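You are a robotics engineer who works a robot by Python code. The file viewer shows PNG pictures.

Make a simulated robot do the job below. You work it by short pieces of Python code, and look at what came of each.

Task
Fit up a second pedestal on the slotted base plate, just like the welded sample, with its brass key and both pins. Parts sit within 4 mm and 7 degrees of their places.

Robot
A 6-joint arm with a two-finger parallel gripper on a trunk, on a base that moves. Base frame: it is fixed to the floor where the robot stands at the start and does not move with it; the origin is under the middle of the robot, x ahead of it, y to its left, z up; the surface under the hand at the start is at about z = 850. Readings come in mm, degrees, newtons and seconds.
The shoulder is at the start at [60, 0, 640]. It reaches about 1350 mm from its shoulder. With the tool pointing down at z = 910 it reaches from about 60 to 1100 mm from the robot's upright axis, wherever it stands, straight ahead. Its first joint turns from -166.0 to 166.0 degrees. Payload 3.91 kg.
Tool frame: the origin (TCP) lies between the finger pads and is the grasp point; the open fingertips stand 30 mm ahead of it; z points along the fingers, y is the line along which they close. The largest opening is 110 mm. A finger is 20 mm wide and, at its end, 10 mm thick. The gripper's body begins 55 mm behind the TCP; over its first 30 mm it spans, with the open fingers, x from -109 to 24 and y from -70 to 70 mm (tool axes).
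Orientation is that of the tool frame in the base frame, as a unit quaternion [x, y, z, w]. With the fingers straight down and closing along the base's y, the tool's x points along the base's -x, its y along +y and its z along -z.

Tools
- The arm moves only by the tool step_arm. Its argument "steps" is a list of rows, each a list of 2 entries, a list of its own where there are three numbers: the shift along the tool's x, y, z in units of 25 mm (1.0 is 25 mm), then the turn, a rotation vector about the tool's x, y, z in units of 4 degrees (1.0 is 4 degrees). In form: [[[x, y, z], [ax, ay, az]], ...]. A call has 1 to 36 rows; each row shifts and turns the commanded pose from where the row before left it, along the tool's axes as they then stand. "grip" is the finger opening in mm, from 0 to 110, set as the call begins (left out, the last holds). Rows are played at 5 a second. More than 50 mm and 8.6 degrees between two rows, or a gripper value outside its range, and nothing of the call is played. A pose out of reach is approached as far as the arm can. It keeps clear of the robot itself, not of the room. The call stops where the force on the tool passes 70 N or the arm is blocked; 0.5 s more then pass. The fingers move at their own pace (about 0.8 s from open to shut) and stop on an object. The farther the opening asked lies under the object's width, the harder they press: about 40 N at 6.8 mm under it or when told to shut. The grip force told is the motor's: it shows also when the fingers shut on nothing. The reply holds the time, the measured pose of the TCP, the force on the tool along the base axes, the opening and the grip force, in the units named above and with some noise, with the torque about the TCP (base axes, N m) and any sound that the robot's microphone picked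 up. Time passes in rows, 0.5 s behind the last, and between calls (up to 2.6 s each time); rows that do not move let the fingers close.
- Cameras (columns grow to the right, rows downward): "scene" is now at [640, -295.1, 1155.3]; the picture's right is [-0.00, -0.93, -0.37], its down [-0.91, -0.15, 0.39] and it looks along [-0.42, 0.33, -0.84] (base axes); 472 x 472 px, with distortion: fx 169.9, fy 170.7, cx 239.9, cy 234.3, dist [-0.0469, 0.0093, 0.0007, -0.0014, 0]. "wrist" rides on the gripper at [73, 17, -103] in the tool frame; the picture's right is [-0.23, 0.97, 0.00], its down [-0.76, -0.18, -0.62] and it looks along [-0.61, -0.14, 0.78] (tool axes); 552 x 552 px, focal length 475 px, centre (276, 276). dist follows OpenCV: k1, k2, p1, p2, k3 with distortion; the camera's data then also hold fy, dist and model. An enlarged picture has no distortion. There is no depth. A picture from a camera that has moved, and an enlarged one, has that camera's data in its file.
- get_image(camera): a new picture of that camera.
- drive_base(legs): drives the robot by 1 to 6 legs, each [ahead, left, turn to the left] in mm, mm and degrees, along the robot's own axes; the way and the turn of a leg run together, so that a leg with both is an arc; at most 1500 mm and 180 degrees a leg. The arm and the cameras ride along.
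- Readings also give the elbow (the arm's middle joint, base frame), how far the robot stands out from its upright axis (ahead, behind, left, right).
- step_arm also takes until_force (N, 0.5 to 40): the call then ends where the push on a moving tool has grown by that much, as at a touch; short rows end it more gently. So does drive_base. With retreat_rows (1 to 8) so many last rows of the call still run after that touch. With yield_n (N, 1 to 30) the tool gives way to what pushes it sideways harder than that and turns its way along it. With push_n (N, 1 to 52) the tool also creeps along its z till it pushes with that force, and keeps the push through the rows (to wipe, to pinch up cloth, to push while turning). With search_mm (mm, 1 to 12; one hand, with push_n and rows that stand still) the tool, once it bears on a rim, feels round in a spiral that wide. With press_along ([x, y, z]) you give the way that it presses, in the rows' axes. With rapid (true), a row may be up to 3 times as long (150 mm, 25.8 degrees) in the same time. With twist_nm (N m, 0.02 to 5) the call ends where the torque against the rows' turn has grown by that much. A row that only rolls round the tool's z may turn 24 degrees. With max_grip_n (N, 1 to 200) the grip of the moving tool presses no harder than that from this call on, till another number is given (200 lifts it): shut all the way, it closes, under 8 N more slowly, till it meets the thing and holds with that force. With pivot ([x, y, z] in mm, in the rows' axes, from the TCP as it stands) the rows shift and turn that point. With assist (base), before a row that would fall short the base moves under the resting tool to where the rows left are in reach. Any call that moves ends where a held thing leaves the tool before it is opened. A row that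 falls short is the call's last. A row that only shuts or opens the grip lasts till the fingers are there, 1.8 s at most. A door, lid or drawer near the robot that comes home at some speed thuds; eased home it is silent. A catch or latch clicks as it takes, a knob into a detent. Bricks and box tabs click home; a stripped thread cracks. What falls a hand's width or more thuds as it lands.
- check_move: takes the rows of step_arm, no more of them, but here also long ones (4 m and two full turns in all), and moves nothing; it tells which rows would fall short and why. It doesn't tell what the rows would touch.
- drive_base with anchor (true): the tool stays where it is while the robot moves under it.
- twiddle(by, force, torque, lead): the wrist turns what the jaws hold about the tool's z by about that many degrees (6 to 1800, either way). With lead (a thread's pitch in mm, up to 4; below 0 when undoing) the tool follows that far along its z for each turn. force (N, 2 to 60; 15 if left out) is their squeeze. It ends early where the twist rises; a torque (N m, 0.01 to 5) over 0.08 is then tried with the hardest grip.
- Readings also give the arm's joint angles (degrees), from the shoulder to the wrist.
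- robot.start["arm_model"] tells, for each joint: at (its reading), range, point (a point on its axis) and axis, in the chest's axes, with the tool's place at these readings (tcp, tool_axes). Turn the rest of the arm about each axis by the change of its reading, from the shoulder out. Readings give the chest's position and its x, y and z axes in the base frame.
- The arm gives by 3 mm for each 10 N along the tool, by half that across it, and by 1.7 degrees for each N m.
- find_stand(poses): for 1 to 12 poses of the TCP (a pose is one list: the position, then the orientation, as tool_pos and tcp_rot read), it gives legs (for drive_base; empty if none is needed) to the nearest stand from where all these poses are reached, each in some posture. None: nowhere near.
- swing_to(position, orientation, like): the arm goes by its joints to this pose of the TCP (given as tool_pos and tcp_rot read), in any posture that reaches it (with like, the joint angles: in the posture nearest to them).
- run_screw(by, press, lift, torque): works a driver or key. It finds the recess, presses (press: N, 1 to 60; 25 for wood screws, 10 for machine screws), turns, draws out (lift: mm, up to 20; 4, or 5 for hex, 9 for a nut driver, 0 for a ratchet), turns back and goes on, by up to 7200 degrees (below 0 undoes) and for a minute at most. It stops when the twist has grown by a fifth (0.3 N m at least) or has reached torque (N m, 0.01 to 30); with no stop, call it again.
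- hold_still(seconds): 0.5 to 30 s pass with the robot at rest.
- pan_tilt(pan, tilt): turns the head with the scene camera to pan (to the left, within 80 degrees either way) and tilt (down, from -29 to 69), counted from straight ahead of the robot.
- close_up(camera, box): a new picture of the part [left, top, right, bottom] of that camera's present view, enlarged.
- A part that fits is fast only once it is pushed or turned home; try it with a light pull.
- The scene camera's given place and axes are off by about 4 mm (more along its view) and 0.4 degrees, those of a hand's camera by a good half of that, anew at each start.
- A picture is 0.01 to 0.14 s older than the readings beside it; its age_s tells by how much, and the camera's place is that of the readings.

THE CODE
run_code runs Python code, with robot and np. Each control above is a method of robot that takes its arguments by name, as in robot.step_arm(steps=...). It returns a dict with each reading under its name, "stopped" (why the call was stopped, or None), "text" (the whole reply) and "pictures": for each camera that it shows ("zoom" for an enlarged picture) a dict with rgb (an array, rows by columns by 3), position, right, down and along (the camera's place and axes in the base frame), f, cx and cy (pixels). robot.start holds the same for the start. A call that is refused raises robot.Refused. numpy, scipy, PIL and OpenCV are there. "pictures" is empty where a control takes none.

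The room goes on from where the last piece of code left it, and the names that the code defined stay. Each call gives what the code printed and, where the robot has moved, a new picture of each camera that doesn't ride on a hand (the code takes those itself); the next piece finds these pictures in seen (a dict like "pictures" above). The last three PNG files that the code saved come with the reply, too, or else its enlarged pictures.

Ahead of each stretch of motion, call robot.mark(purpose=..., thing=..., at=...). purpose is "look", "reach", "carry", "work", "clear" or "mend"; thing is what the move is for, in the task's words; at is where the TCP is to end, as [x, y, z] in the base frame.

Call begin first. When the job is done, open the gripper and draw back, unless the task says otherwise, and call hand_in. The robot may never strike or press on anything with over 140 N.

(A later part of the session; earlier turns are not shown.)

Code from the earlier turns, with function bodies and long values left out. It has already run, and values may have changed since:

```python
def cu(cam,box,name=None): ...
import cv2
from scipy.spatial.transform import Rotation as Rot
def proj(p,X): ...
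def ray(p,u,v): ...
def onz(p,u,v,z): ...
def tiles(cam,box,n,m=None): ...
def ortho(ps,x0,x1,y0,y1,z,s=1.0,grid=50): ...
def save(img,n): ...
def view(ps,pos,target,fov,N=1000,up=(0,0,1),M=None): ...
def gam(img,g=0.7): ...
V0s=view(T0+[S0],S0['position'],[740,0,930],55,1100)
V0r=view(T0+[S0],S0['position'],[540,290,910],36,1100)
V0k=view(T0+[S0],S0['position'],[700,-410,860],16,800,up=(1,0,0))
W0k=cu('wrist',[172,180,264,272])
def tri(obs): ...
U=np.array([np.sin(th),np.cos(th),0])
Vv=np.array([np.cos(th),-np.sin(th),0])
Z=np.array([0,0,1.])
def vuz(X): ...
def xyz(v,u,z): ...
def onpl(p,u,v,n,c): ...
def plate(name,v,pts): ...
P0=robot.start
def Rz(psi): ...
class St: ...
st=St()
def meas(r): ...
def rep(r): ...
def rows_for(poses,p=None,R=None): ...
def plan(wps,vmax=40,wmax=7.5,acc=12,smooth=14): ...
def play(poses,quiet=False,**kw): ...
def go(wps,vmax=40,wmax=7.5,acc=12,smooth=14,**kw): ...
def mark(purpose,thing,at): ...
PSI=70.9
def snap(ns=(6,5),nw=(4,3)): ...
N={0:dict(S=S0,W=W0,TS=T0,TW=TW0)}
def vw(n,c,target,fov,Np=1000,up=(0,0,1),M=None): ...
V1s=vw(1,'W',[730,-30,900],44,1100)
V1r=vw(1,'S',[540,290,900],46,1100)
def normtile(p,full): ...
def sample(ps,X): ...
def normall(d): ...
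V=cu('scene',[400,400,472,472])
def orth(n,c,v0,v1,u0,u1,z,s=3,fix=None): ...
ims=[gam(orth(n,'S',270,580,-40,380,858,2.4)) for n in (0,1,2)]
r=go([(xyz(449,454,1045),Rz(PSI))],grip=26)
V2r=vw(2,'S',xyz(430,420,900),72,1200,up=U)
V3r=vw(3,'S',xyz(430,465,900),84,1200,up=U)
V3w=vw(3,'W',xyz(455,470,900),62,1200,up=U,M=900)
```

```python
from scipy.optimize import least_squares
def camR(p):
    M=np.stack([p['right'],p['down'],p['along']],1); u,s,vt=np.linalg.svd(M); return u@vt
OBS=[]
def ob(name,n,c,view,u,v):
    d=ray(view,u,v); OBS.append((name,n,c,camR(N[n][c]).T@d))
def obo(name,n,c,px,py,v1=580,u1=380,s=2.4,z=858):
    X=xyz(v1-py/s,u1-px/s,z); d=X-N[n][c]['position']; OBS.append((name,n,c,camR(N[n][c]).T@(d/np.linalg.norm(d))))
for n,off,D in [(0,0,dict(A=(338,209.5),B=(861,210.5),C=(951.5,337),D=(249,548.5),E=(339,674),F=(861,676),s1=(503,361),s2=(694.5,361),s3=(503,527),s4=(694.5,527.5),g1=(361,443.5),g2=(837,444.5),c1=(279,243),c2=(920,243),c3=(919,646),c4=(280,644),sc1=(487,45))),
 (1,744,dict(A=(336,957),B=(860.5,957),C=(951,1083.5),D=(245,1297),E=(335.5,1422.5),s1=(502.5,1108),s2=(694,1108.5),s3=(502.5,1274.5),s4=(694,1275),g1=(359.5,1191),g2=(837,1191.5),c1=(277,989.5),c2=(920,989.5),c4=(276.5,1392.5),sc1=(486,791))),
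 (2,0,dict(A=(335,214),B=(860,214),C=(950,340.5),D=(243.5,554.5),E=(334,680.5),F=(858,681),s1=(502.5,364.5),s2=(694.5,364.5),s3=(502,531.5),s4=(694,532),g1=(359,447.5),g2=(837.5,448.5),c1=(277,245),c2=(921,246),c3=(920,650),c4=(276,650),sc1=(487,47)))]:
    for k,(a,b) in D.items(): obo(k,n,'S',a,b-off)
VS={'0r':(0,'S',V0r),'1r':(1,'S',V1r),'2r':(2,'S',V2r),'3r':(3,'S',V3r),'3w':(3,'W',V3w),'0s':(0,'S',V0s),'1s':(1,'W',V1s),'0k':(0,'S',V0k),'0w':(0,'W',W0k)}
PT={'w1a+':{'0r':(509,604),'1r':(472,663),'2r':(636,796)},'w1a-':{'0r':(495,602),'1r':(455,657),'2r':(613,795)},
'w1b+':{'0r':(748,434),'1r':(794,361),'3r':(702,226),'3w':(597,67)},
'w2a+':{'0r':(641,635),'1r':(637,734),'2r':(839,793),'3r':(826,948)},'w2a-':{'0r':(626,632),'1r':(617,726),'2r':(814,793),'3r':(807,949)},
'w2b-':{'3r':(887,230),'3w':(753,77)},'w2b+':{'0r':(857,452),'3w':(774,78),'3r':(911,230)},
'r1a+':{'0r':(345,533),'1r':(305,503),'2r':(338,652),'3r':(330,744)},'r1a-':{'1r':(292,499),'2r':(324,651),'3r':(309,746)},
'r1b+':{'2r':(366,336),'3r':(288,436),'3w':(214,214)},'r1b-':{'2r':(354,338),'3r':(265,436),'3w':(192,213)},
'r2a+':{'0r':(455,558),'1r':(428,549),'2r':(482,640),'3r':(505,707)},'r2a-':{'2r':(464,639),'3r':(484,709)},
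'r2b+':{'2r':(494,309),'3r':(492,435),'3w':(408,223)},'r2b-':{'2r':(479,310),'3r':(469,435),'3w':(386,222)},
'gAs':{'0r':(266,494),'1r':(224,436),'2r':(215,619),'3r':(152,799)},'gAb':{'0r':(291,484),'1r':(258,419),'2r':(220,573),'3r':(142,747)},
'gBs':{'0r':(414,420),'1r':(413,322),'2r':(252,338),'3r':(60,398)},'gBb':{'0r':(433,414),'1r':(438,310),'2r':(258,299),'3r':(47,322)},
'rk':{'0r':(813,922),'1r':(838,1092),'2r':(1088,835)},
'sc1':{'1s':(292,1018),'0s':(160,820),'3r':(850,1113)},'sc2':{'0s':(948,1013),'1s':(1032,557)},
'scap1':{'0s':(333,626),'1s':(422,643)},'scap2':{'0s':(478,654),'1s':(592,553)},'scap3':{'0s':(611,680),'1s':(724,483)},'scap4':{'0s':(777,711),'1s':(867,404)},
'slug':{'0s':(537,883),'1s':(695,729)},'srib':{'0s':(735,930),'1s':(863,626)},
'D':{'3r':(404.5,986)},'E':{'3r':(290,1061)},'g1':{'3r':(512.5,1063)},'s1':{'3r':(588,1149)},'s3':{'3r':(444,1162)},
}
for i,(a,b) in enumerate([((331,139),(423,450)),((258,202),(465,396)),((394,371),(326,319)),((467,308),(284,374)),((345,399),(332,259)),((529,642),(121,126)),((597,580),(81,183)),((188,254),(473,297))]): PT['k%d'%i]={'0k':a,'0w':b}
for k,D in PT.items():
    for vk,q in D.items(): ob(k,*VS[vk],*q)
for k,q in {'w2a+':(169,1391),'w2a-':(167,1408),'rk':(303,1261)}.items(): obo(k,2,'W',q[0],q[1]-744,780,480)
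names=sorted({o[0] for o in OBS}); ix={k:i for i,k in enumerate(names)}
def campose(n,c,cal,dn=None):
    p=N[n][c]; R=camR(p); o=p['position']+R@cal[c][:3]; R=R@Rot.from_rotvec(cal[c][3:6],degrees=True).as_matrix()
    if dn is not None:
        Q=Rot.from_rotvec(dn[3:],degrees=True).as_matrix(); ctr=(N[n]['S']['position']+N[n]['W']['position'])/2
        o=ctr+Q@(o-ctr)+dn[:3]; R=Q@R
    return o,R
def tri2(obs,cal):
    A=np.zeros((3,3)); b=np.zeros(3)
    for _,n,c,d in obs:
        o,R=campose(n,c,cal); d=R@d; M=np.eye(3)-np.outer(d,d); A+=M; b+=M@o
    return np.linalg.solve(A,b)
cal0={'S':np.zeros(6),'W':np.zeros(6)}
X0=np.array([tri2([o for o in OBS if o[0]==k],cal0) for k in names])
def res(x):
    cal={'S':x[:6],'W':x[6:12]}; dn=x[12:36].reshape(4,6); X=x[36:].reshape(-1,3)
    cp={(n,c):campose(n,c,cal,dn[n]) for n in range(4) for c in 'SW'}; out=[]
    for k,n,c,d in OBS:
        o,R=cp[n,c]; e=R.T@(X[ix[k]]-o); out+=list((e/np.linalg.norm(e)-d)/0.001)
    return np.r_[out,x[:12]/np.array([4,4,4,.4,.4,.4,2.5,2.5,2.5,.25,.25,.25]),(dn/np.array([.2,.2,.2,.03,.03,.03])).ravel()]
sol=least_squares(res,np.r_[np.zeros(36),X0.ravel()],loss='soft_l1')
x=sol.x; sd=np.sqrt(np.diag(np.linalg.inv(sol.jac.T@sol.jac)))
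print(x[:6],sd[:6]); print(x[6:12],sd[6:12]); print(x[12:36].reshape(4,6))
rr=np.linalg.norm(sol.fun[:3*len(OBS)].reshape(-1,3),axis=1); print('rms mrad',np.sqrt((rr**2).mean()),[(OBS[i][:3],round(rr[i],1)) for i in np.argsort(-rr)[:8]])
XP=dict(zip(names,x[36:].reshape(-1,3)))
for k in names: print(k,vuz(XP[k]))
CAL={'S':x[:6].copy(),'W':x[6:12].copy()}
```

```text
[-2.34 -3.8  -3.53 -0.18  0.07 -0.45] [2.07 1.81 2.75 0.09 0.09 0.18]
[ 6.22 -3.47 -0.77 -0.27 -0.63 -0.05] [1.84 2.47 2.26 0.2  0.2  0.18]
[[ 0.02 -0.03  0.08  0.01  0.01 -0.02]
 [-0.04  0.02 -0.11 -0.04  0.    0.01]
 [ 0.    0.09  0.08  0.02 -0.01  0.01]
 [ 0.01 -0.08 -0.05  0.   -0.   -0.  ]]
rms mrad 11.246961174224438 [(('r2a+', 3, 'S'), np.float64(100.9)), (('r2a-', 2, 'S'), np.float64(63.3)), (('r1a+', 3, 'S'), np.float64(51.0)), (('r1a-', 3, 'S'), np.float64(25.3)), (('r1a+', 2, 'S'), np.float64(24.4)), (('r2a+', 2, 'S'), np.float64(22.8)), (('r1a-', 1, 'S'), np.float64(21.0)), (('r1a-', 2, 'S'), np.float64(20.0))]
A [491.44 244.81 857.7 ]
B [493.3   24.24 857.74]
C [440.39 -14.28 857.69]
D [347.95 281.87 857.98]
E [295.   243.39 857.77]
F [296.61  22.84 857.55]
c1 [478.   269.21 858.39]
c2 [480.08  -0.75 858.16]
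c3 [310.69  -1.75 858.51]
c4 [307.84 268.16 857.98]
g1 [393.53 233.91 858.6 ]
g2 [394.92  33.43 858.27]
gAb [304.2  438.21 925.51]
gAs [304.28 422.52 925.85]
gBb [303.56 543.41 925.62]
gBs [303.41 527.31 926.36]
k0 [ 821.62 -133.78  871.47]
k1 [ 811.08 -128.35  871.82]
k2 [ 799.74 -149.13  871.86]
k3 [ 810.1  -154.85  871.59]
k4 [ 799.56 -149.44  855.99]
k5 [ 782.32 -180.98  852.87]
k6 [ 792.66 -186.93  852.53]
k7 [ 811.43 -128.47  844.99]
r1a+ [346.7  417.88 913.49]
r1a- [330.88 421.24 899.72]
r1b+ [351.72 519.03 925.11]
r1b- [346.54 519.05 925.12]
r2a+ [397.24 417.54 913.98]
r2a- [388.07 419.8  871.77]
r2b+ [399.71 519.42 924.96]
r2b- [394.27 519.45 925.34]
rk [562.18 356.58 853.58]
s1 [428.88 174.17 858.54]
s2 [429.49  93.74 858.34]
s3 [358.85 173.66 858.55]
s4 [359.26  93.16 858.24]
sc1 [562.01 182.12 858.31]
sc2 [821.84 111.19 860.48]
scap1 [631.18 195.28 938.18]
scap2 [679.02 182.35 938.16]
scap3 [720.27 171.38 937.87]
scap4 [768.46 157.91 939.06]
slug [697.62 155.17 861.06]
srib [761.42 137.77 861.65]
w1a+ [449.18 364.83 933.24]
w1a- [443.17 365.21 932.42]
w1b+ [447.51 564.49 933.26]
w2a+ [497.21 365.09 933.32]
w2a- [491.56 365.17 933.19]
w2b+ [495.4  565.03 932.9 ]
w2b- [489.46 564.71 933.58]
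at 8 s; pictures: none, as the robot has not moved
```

```python
OBS=[o for o in OBS if not (o[0] in('r1a+','r1a-','r2a+','r2a-') and o[1]==3)]
sol=least_squares(res,np.r_[np.zeros(36),X0.ravel()],loss='soft_l1')
x=sol.x; sd=np.sqrt(np.diag(np.linalg.inv(sol.jac.T@sol.jac)))
print(x[:6],sd[:6]); print(x[6:12],sd[6:12]); print(x[12:36].reshape(4,6))
rr=np.linalg.norm(sol.fun[:3*len(OBS)].reshape(-1,3),axis=1); print('rms mrad',np.sqrt((rr**2).mean()),[(OBS[i][:3],round(float(rr[i]),1)) for i in np.argsort(-rr)[:12]])
XP=dict(zip(names,x[36:].reshape(-1,3)))
print('; '.join(k+str(vuz(XP[k])) for k in names))
CAL={'S':x[:6].copy(),'W':x[6:12].copy()}
# nominal mounts in the tool frame
TP={0:meas(P0),1:(np.array([572.0,-106.7,1100.4]),Rot.from_quat([-0.22,0.975,-0.001,-0.001])),3:meas(st.last)}
for n,(p,R) in TP.items():
    for c in 'SW': print(n,c,R.inv().apply(N[n][c]['position']-p),(R.inv()*Rot.from_matrix(camR(N[n][c]))).as_rotvec(degrees=True))
for n in N:
    Rs,Rw=camR(N[n]['S']),camR(N[n]['W']); print(Rs.T@(N[n]['W']['position']-N[n]['S']['position']),Rot.from_matrix(Rs.T@Rw).as_rotvec(degrees=True))
tip=TP[3][0]+TP[3][1].apply([0,0,15])
F3s=vw(3,'S',tip,40,1000); F3w=vw(3,'W',tip,26,1000)
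save(F3s['rgb'],'a.png'); save(F3w['rgb'],'b.png')
```

```text
[-1.75 -3.3  -3.33 -0.21 -0.02 -0.4 ] [1.98 1.79 2.77 0.09 0.08 0.17]
[ 5.64 -3.8  -0.88 -0.23 -0.61 -0.03] [1.76 2.49 2.28 0.19 0.2  0.18]
[[ 0.02 -0.03  0.06  0.01  0.01 -0.02]
 [-0.02  0.03 -0.08 -0.02  0.    0.01]
 [-0.01  0.06  0.07  0.02 -0.    0.01]
 [ 0.01 -0.06 -0.06  0.   -0.01  0.  ]]
rms mrad 0.7287109558758447 [(('rk', 2, 'W'), 3.7), (('sc1', 1, 'W'), 2.5), (('w2b+', 3, 'W'), 2.3), (('gBs', 2, 'S'), 1.8), (('w2b-', 3, 'W'), 1.7), (('gAs', 2, 'S'), 1.7), (('w2a-', 2, 'W'), 1.6), (('sc1', 3, 'S'), 1.4), (('w2a+', 0, 'S'), 1.2), (('gBs', 0, 'S'), 1.2), (('gAb', 2, 'S'), 1.2), (('w2a+', 3, 'S'), 1.1)]
A[491.29 244.15 858.19]; B[492.89  23.85 858.12]; C[440.   -14.57 858.14]; D[348.04 281.36 858.49]; E[295.11 242.98 858.35]; F[296.47  22.65 858.22]; c1[477.91 268.53 858.92]; c2[479.66  -1.1  858.55]; c3[310.51  -1.92 859.15]; c4[308.09 267.65 858.76]; g1[393.52 233.4  859.11]; g2[394.66  33.14 858.79]; gAb[304.61 437.7  925.78]; gAs[304.59 421.98 926.11]; gBb[304.18 542.75 925.95]; gBs[303.94 526.69 926.65]; k0[ 820.49 -134.27  872.02]; k1[ 810.01 -128.85  872.33]; k2[ 798.68 -149.57  872.35]; k3[ 808.99 -155.27  872.12]; k4[ 798.48 -149.87  856.53]; k5[ 781.27 -181.31  853.42]; k6[ 791.56 -187.24  853.1 ]; k7[ 810.32 -128.96  845.58]; r1a+[352.36 408.11 924.19]; r1a-[346.28 409.03 922.99]; r1b+[352.11 518.39 925.04]; r1b-[346.91 518.42 925.03]; r2a+[400.74 408.6  924.1 ]; r2a-[380.49 416.44 896.82]; r2b+[400.08 518.74 924.88]; r2b-[394.66 518.77 925.29]; rk[562.01 355.61 854.04]; s1[428.74 173.68 859.02]; s2[429.26  93.34 858.84]; s3[358.81 173.26 859.11]; s4[359.13  92.84 858.84]; sc1[561.7  181.48 858.63]; sc2[821.44 110.59 860.09]; scap1[630.91 194.65 938.23]; scap2[678.72 181.72 938.12]; scap3[719.96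 170.76 937.74]; scap4[768.16 157.3  938.82]; slug[697.2  154.57 861.03]; srib[760.99 137.17 861.46]; w1a+[449.41 363.98 933.76]; w1a-[443.42 364.37 932.96]; w1b+[447.83 563.61 933.65]; w2a+[497.27 364.31 933.41]; w2a-[491.63 364.4  933.31]; w2b+[495.54 564.12 933.24]; w2b-[489.72 563.85 933.68]
0 S [-69.1  34.1 -44.3] [-36.35   2.79 -91.97]
0 W [  73.    17.9 -103.3] [-27.42 -34.57  98.76]
1 S [-69.13  34.45 -42.92] [-36.26   2.75 -92.13]
1 W [  72.39   17.43 -102.55] [-27.58 -34.62  98.64]
3 S [-68.89  33.9  -42.2 ] [-36.37   2.63 -92.03]
3 W [  72.15   16.15 -102.42] [-27.52 -34.5   98.77]
[ -6.47 154.5    4.91] [ -33.63   90.72 -139.46]
[ -6.33 154.33   3.66] [ -33.61   90.74 -139.43]
[ -6.37 155.07   2.98] [ -33.72   90.6  -139.41]
[ -5.74 154.26   2.69] [ -33.69   90.63 -139.5 ]
at 8 s; pictures: a.png, b.png
```

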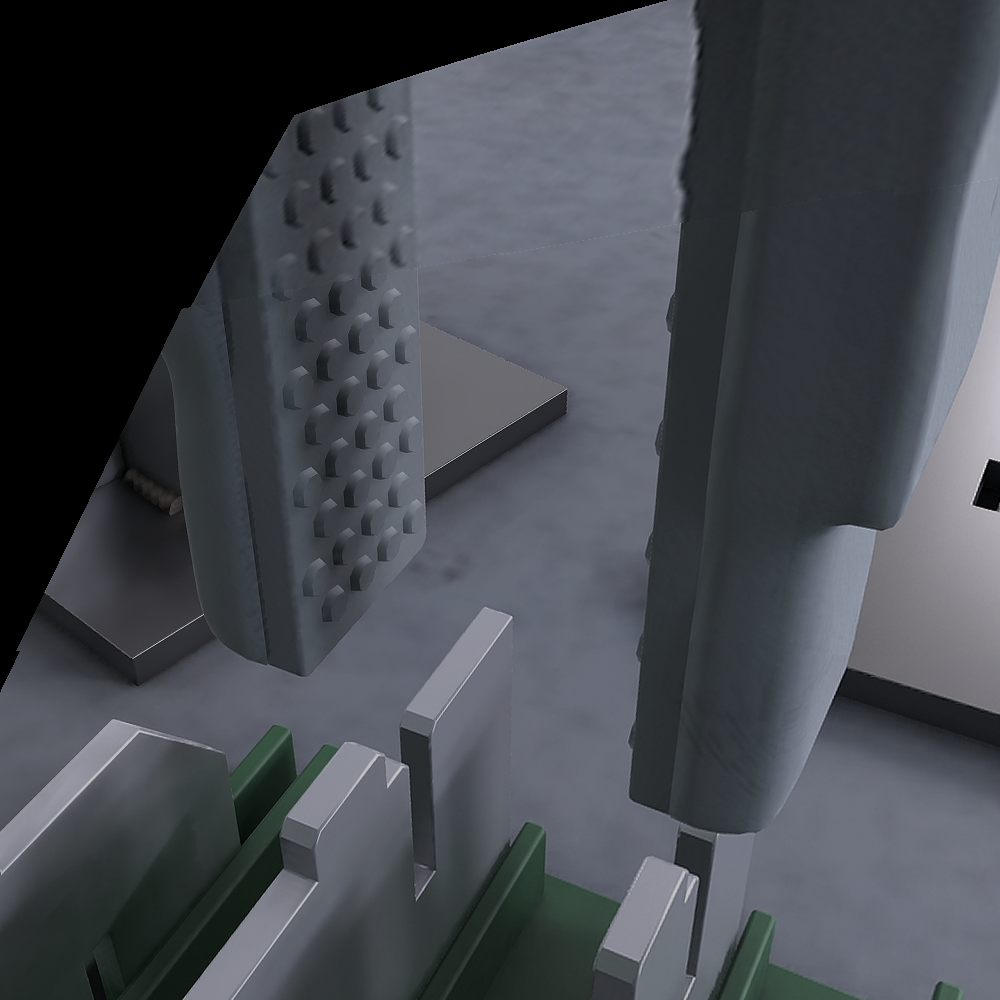

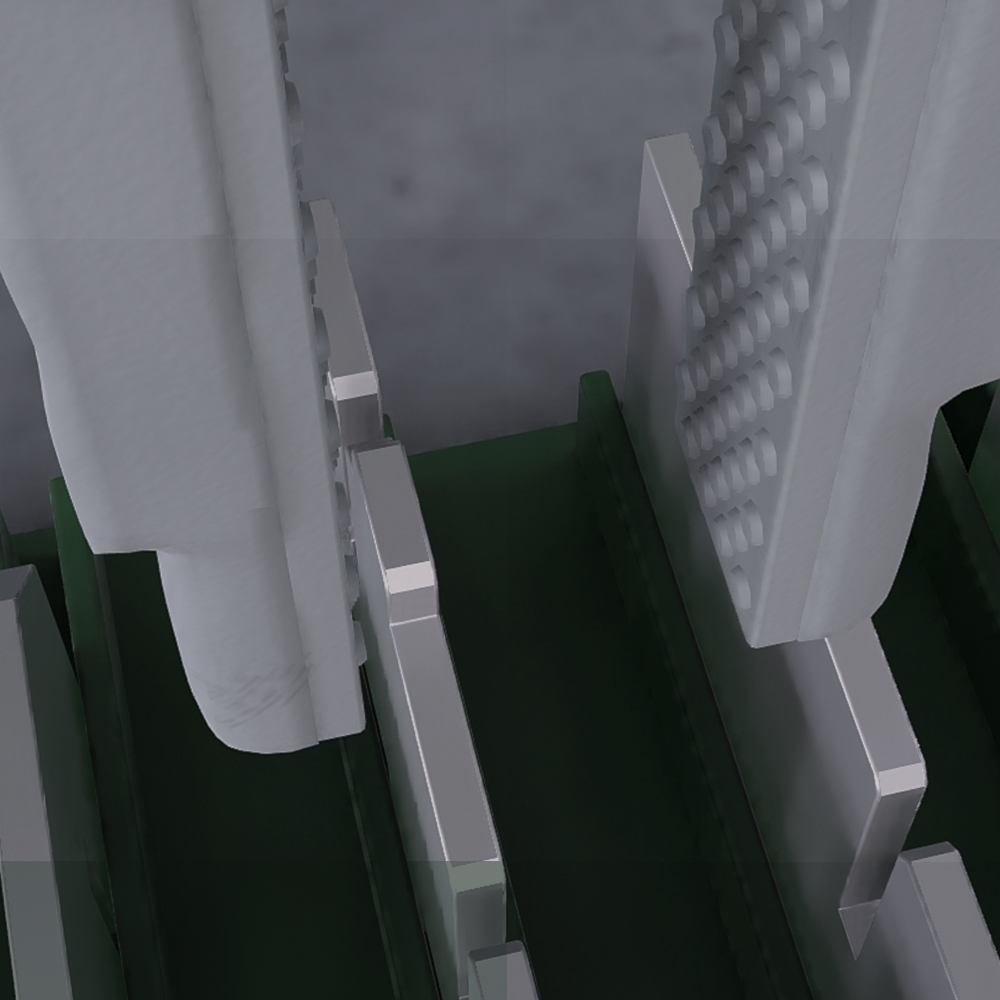

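```python
def planeimg(ps,o,ex,ey,w,h,s):
    a=(np.arange(int(w*s))+.5)/s-w/2; b=(np.arange(int(h*s))+.5)/s-h/2
    return sample(ps,o+a[None,:,None]*ex+b[:,None,None]*ey)
def pics(n,c): return N[n]['T'+c]+[N[n][c]]
def stretch(im,lo=1,hi=99):
    m=im.max(2)>0; a,b=np.percentile(im[m],[lo,hi]); return np.clip((im.astype(float)-a)/(b-a)*255,0,255).astype(np.uint8)
PADV={}
for n,y in ((3,-12.8),(0,55)):
    p,R=TP[n]; ims=[]
    for c in 'SW':
        PADV[n,c]=(p+R.apply([0,y,12]),R.apply([1,0,0]),R.apply([0,0,1]))
        ims.append(stretch(planeimg(pics(n,c),*PADV[n,c],60,70,11)))
    save(np.hstack(ims),'p%d.png'%n)
print(robot.get_image(camera='scene').keys())
```

```text
dict_keys(['stopped', 'text', 'taken', 'pictures'])
at 8 s; pictures: p3.png, p0.png
```

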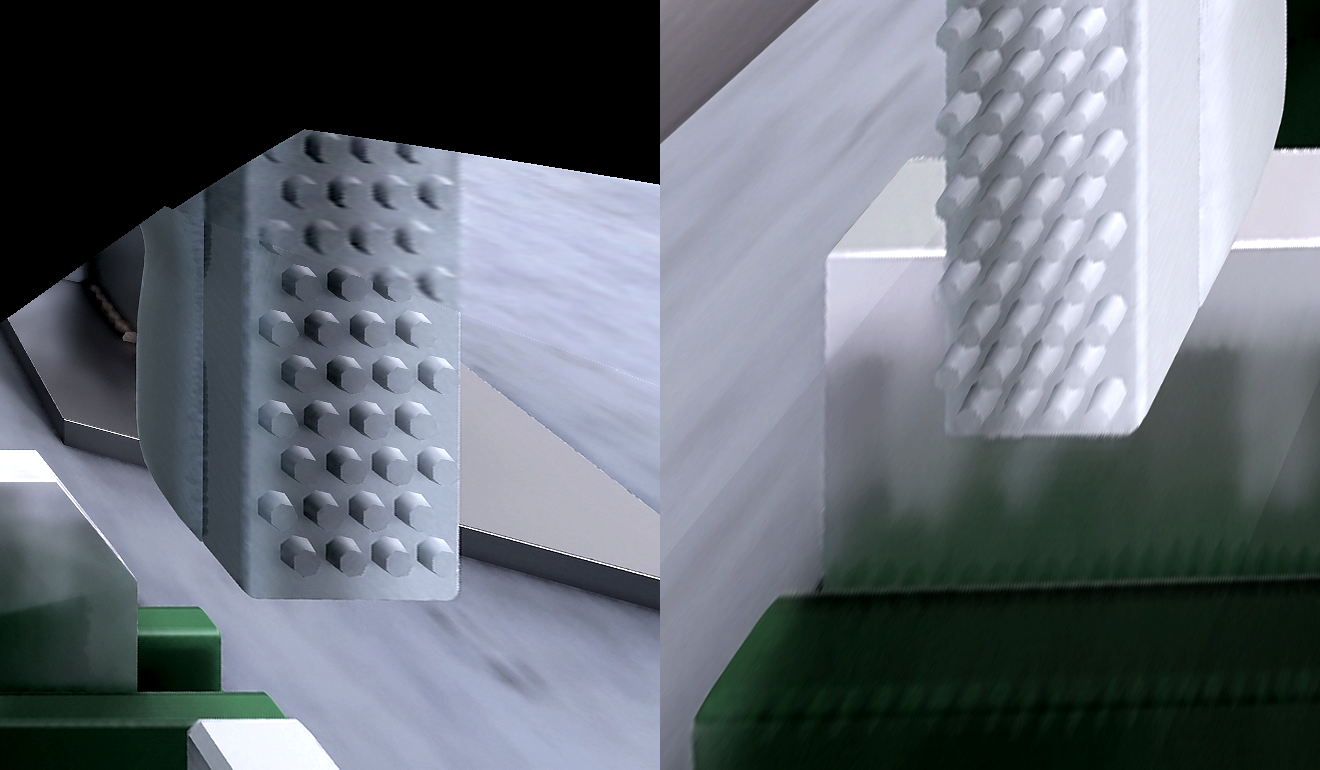

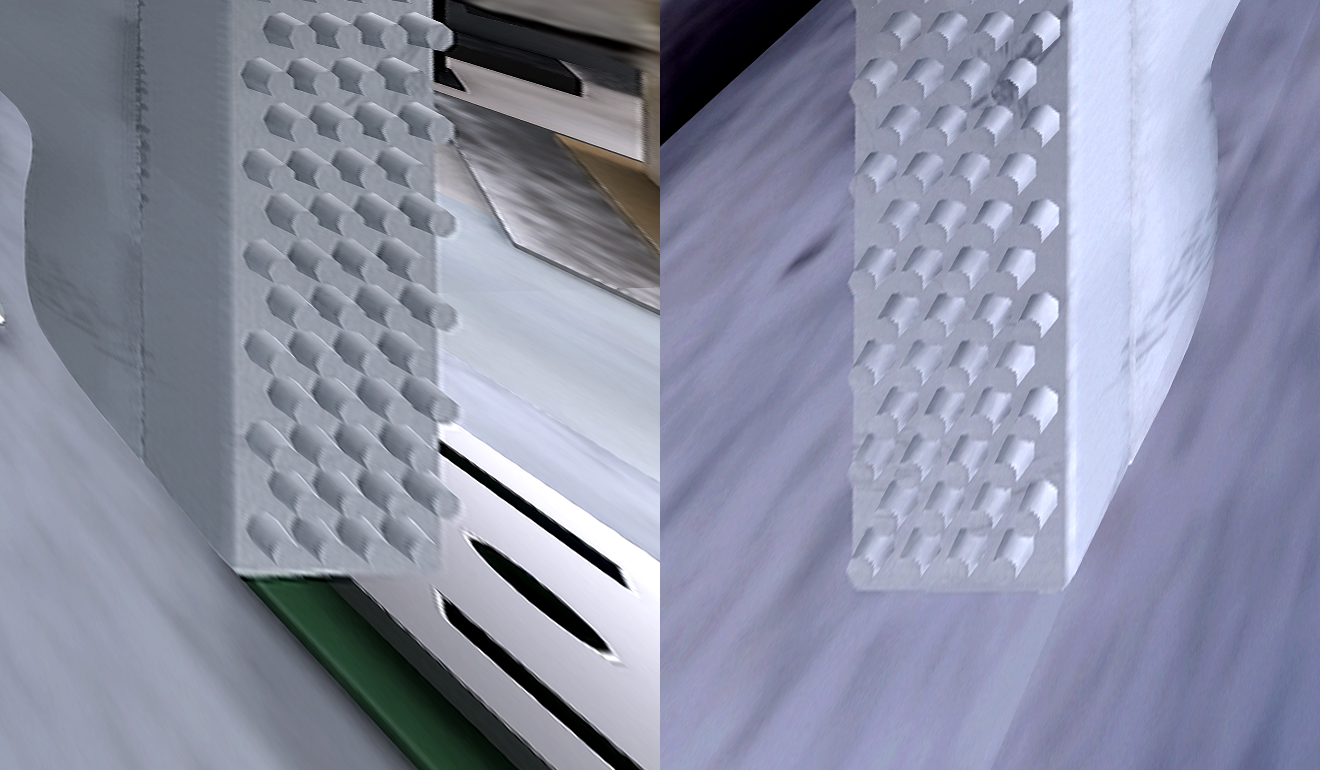

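```python
def toolfromcam(n,c):
    p0,Rr=TP[0]; Rm=Rr.inv()*Rot.from_matrix(camR(N[0][c])); tm=Rr.inv().apply(N[0][c]['position']-p0)
    R=Rot.from_matrix(camR(N[n][c]))*Rm.inv(); return N[n][c]['position']-R.apply(tm),R
TP[2]=(np.array([571.9,90.4,1088.7]),Rot.from_rotvec(np.cross([0,0,-1],np.radians(0.07)*Vv+np.radians(-0.41)*U))*Rz(48.05))
for n in range(4):
    for c in 'SW':
        p,R=toolfromcam(n,c); print(n,c,p-TP[n][0],(R*TP[n][1].inv()).as_rotvec(degrees=True))
M0={c:(TP[0][1].inv().apply(N[0][c]['position']-TP[0][0]),TP[0][1].inv()*Rot.from_matrix(camR(N[0][c]))) for c in 'SW'}
FOB=[]
def fob(n,c,sx,sy,w,px,py):
    o,ex,ey=PADV[n,c]; d=o+(px-330)/11*ex+(py-385)/11*ey-N[n][c]['position']; FOB.append((c,sx,sy,w,camR(N[n][c]).T@(d/np.linalg.norm(d))))
fob(3,'S',-1,-1,25.8,248,598);fob(3,'S',1,-1,25.8,459,601);fob(3,'W',-1,-1,25.8,285,436);fob(3,'W',1,-1,25.8,478,436)
fob(0,'S',-1,1,110,235,573);fob(0,'S',1,1,110,443,571);fob(0,'W',-1,1,110,192,590);fob(0,'W',1,1,110,406,592)
FOB.append(('S',-1,1,25.8,camR(N[3]['S']).T@ray(F3s,630,800))); FOB.append(('W',1,1,25.8,camR(N[3]['W']).T@ray(F3w,366,732)))
def unpack(x):
    M={c:(M0[c][0]+x[6*i:6*i+3],Rot.from_rotvec(x[6*i+3:6*i+6],degrees=True)*M0[c][1]) for i,c in enumerate('SW')}
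    dn=x[12:36].reshape(4,6)
    T={n:(TP[n][0]+dn[n,:3],Rot.from_rotvec(dn[n,3:],degrees=True)*TP[n][1]) for n in range(4)}
    return M,T,dn,x[36:38],x[38:].reshape(-1,3)
def res2(x):
    M,T,dn,(fa,fd),X=unpack(x)
    cp={(n,c):(T[n][0]+T[n][1].apply(M[c][0]),(T[n][1]*M[c][1]).as_matrix()) for n in range(4) for c in 'SW'}; out=[]
    for k,n,c,d in OBS:
        o,R=cp[n,c]; e=R.T@(X[ix[k]]-o); out+=list((e/np.linalg.norm(e)-d)/0.0008)
    for c,sx,sy,w,d in FOB:
        e=M[c][1].inv().apply(np.array([sx*fa,sy*(w/2+fd),30])-M[c][0]); out+=list((e/np.linalg.norm(e)-d)/0.0015)
    return np.r_[out,x[:12]/np.array([4,4,4,.4,.4,.4,2.5,2.5,2.5,.25,.25,.25]),(dn/np.array([1,1,1,.15,.15,.15])).ravel(),(fa-9.8)/.5,(fd-.3)/.5]
sol=least_squares(res2,np.r_[np.zeros(36),9.8,.3,np.array([XP[k] for k in names]).ravel()],loss='soft_l1')
x=sol.x; sd=np.sqrt(np.diag(np.linalg.inv(sol.jac.T@sol.jac)))
print(x[:6],sd[:6]); print(x[6:12],sd[6:12]); print(x[12:36].reshape(4,6),x[36:38])
rr=np.linalg.norm(sol.fun[:3*(len(OBS)+len(FOB))].reshape(-1,3),axis=1); print('rms',np.sqrt((rr**2).mean()),[((OBS+FOB)[i][:3],round(float(rr[i]),1)) for i in np.argsort(-rr)[:12]]); print(rr[len(OBS):])
MNT,TPF,_,_,X=unpack(x); XP2=dict(zip(names,X))
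print('; '.join(k+str(vuz(XP2[k])) for k in names))
```

```text
0 S [0. 0. 0.] [0. 0. 0.]
0 W [0. 0. 0.] [0. 0. 0.]
1 S [ 0.09  0.26 -1.53] [ 0.05 -0.11  0.13]
1 W [ 0.96  0.11 -0.57] [ 0.07 -0.13  0.11]
2 S [-0.11  0.27 -1.54] [ 0.14 -0.05  0.1 ]
2 W [ 0.74 -0.31  0.2 ] [ 0.05 -0.04  0.02]
3 S [ 0.09 -0.16 -2.29] [0.13 0.08 0.02]
3 W [ 1.76  0.35 -0.87] [0.06 0.08 0.03]
[-2.92  0.19 -1.02 -0.29 -0.12 -0.4 ] [0.36 0.28 0.3  0.12 0.15 0.11]
[ 1.76  0.82  1.21 -0.1   0.    0.01] [0.47 0.36 0.49 0.12 0.16 0.12]
[[ 0.11 -0.59  0.73  0.03  0.14 -0.13]
 [ 0.36  0.67 -0.23 -0.09 -0.03  0.08]
 [-0.14  0.41 -0.1   0.08 -0.02  0.03]
 [-0.32 -0.47 -0.28  0.09 -0.06 -0.08]] [9.66 0.62]
rms 0.7497248042114196 [(('w2a-', 2, 'W'), 2.8), (('rk', 2, 'W'), 2.2), (('gAs', 2, 'S'), 2.1), (('gBs', 2, 'S'), 2.1), (('gBs', 0, 'S'), 2.0), (('sc1', 1, 'W'), 1.9), (('S', -1, 1), 1.8), (('S', -1, 1), 1.6), (('w2b+', 3, 'W'), 1.6), (('gAb', 2, 'S'), 1.5), (('w2a+', 0, 'S'), 1.5), (('r2b-', 3, 'W'), 1.3)]
[0.56 0.26 0.45 0.56 1.83 0.4  0.32 0.55 1.64 0.05]
A[491.34 243.39 858.46]; B[492.57  23.11 857.74]; C[439.66 -15.23 857.73]; D[348.33 280.73 858.82]; E[295.37 242.46 858.55]; F[296.34  22.26 857.94]; c1[478.02 267.75 859.25]; c2[479.31  -1.83 858.14]; c3[310.31  -2.33 858.81]; c4[308.38 267.07 859.08]; g1[393.67 232.77 859.34]; g2[394.42  32.56 858.51]; gAb[305.22 436.75 926.45]; gAs[305.18 421.05 926.75]; gBb[304.89 541.69 926.79]; gBs[304.6  525.64 927.42]; k0[ 818.99 -135.25  873.24]; k1[ 808.59 -129.86  873.6 ]; k2[ 797.33 -150.45  873.56]; k3[ 807.55 -156.11  873.3 ]; k4[ 797.15 -150.7   857.72]; k5[ 779.99 -181.91  854.6 ]; k6[ 790.18 -187.78  854.3 ]; k7[ 808.9  -129.87  846.86]; r1a+[352.87 407.13 924.8 ]; r1a-[346.71 408.11 923.49]; r1b+[352.72 517.25 925.85]; r1b-[347.51 517.29 925.84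]; r2a+[401.2  407.55 924.73]; r2a-[387.54 412.2  909.83]; r2b+[400.74 517.5  925.76]; r2b-[395.32 517.55 926.2 ]; rk[562.11 354.67 854.55]; s1[428.74 173.05 859.07]; s2[429.09  92.72 858.67]; s3[358.88 172.71 859.15]; s4[359.03  92.32 858.71]; sc1[561.57 180.67 858.62]; sc2[822.26 110.85 857.11]; scap1[630.91 193.29 938.48]; scap2[678.63 180.49 938.13]; scap3[719.85 169.75 937.41]; scap4[768.22 156.67 937.91]; slug[697.   154.07 860.06]; srib[761.09 137.03 859.66]; w1a+[449.74 362.92 934.33]; w1a-[443.76 363.31 933.52]; w1b+[448.53 562.26 934.54]; w2a+[497.52 363.19 934.09]; w2a-[491.89 363.27 933.94]; w2b+[496.24 562.68 934.22]; w2b-[490.47 562.45 934.49]
at 8 s; pictures: none, as the robot has not moved
```

```python
def cpose(n,c,T=None):
    p,R=T or TPF[n]; return p+R.apply(MNT[c][0]),(R*MNT[c][1]).as_matrix()
def pics(n,c,T=None):
    o,R=cpose(n,c,T); return [dict(p,position=o,right=R[:,0],down=R[:,1],along=R[:,2]) for p in N[n]['T'+c]+[N[n][c]]]
def vw(n,c,target,fov,Np=1000,up=(0,0,1),M=None):
    v=view(pics(n,c),cpose(n,c)[0],target,fov,Np,up,M); v['n']=n; v['c']=c; return v
def gridimg(im,a0,b0,s,step=10,sa=1,sb=-1):
    im=np.ascontiguousarray(im); ov=im.copy(); H,W=im.shape[:2]
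    for a in range(-1000,1500,step):
        c=int(round(W/2+sa*(a-a0)*s-.5))
        if 0<=c<W:
            cv2.line(ov,(c,0),(c,H),(255,255,0),1)
            for I in (im,ov): cv2.putText(I,str(a),(c+1,10),0,.35,(255,255,0),1)
    for b in range(-1000,1500,step):
        r=int(round(H/2+sb*(b-b0)*s-.5))
        if 0<=r<H:
            cv2.line(ov,(0,r),(W,r),(255,255,0),1)
            for I in (im,ov): cv2.putText(I,str(b),(1,r-2),0,.35,(255,255,0),1)
    return cv2.addWeighted(im,.8,ov,.2,0)
def side(n,c,v,u0=462.6,z0=900,w=220,h=100,s=6): return gridimg(gam(planeimg(pics(n,c),xyz(v,u0,z0),U-0.006*Vv,-Z,w,h,s)),0,z0,s)
save(np.vstack([side(1,'S',449.1),side(3,'S',491.1)]),'a.png')
save(np.vstack([side(1,'S',400.9),side(2,'S',304.9)]),'b.png')
save(np.vstack([side(3,'W',538.2,z0=930,h=150,s=4),side(0,'S',546,z0=930,h=150,s=4)]),'c.png')
```

```text
at 8 s; pictures: a.png, b.png, c.png
```

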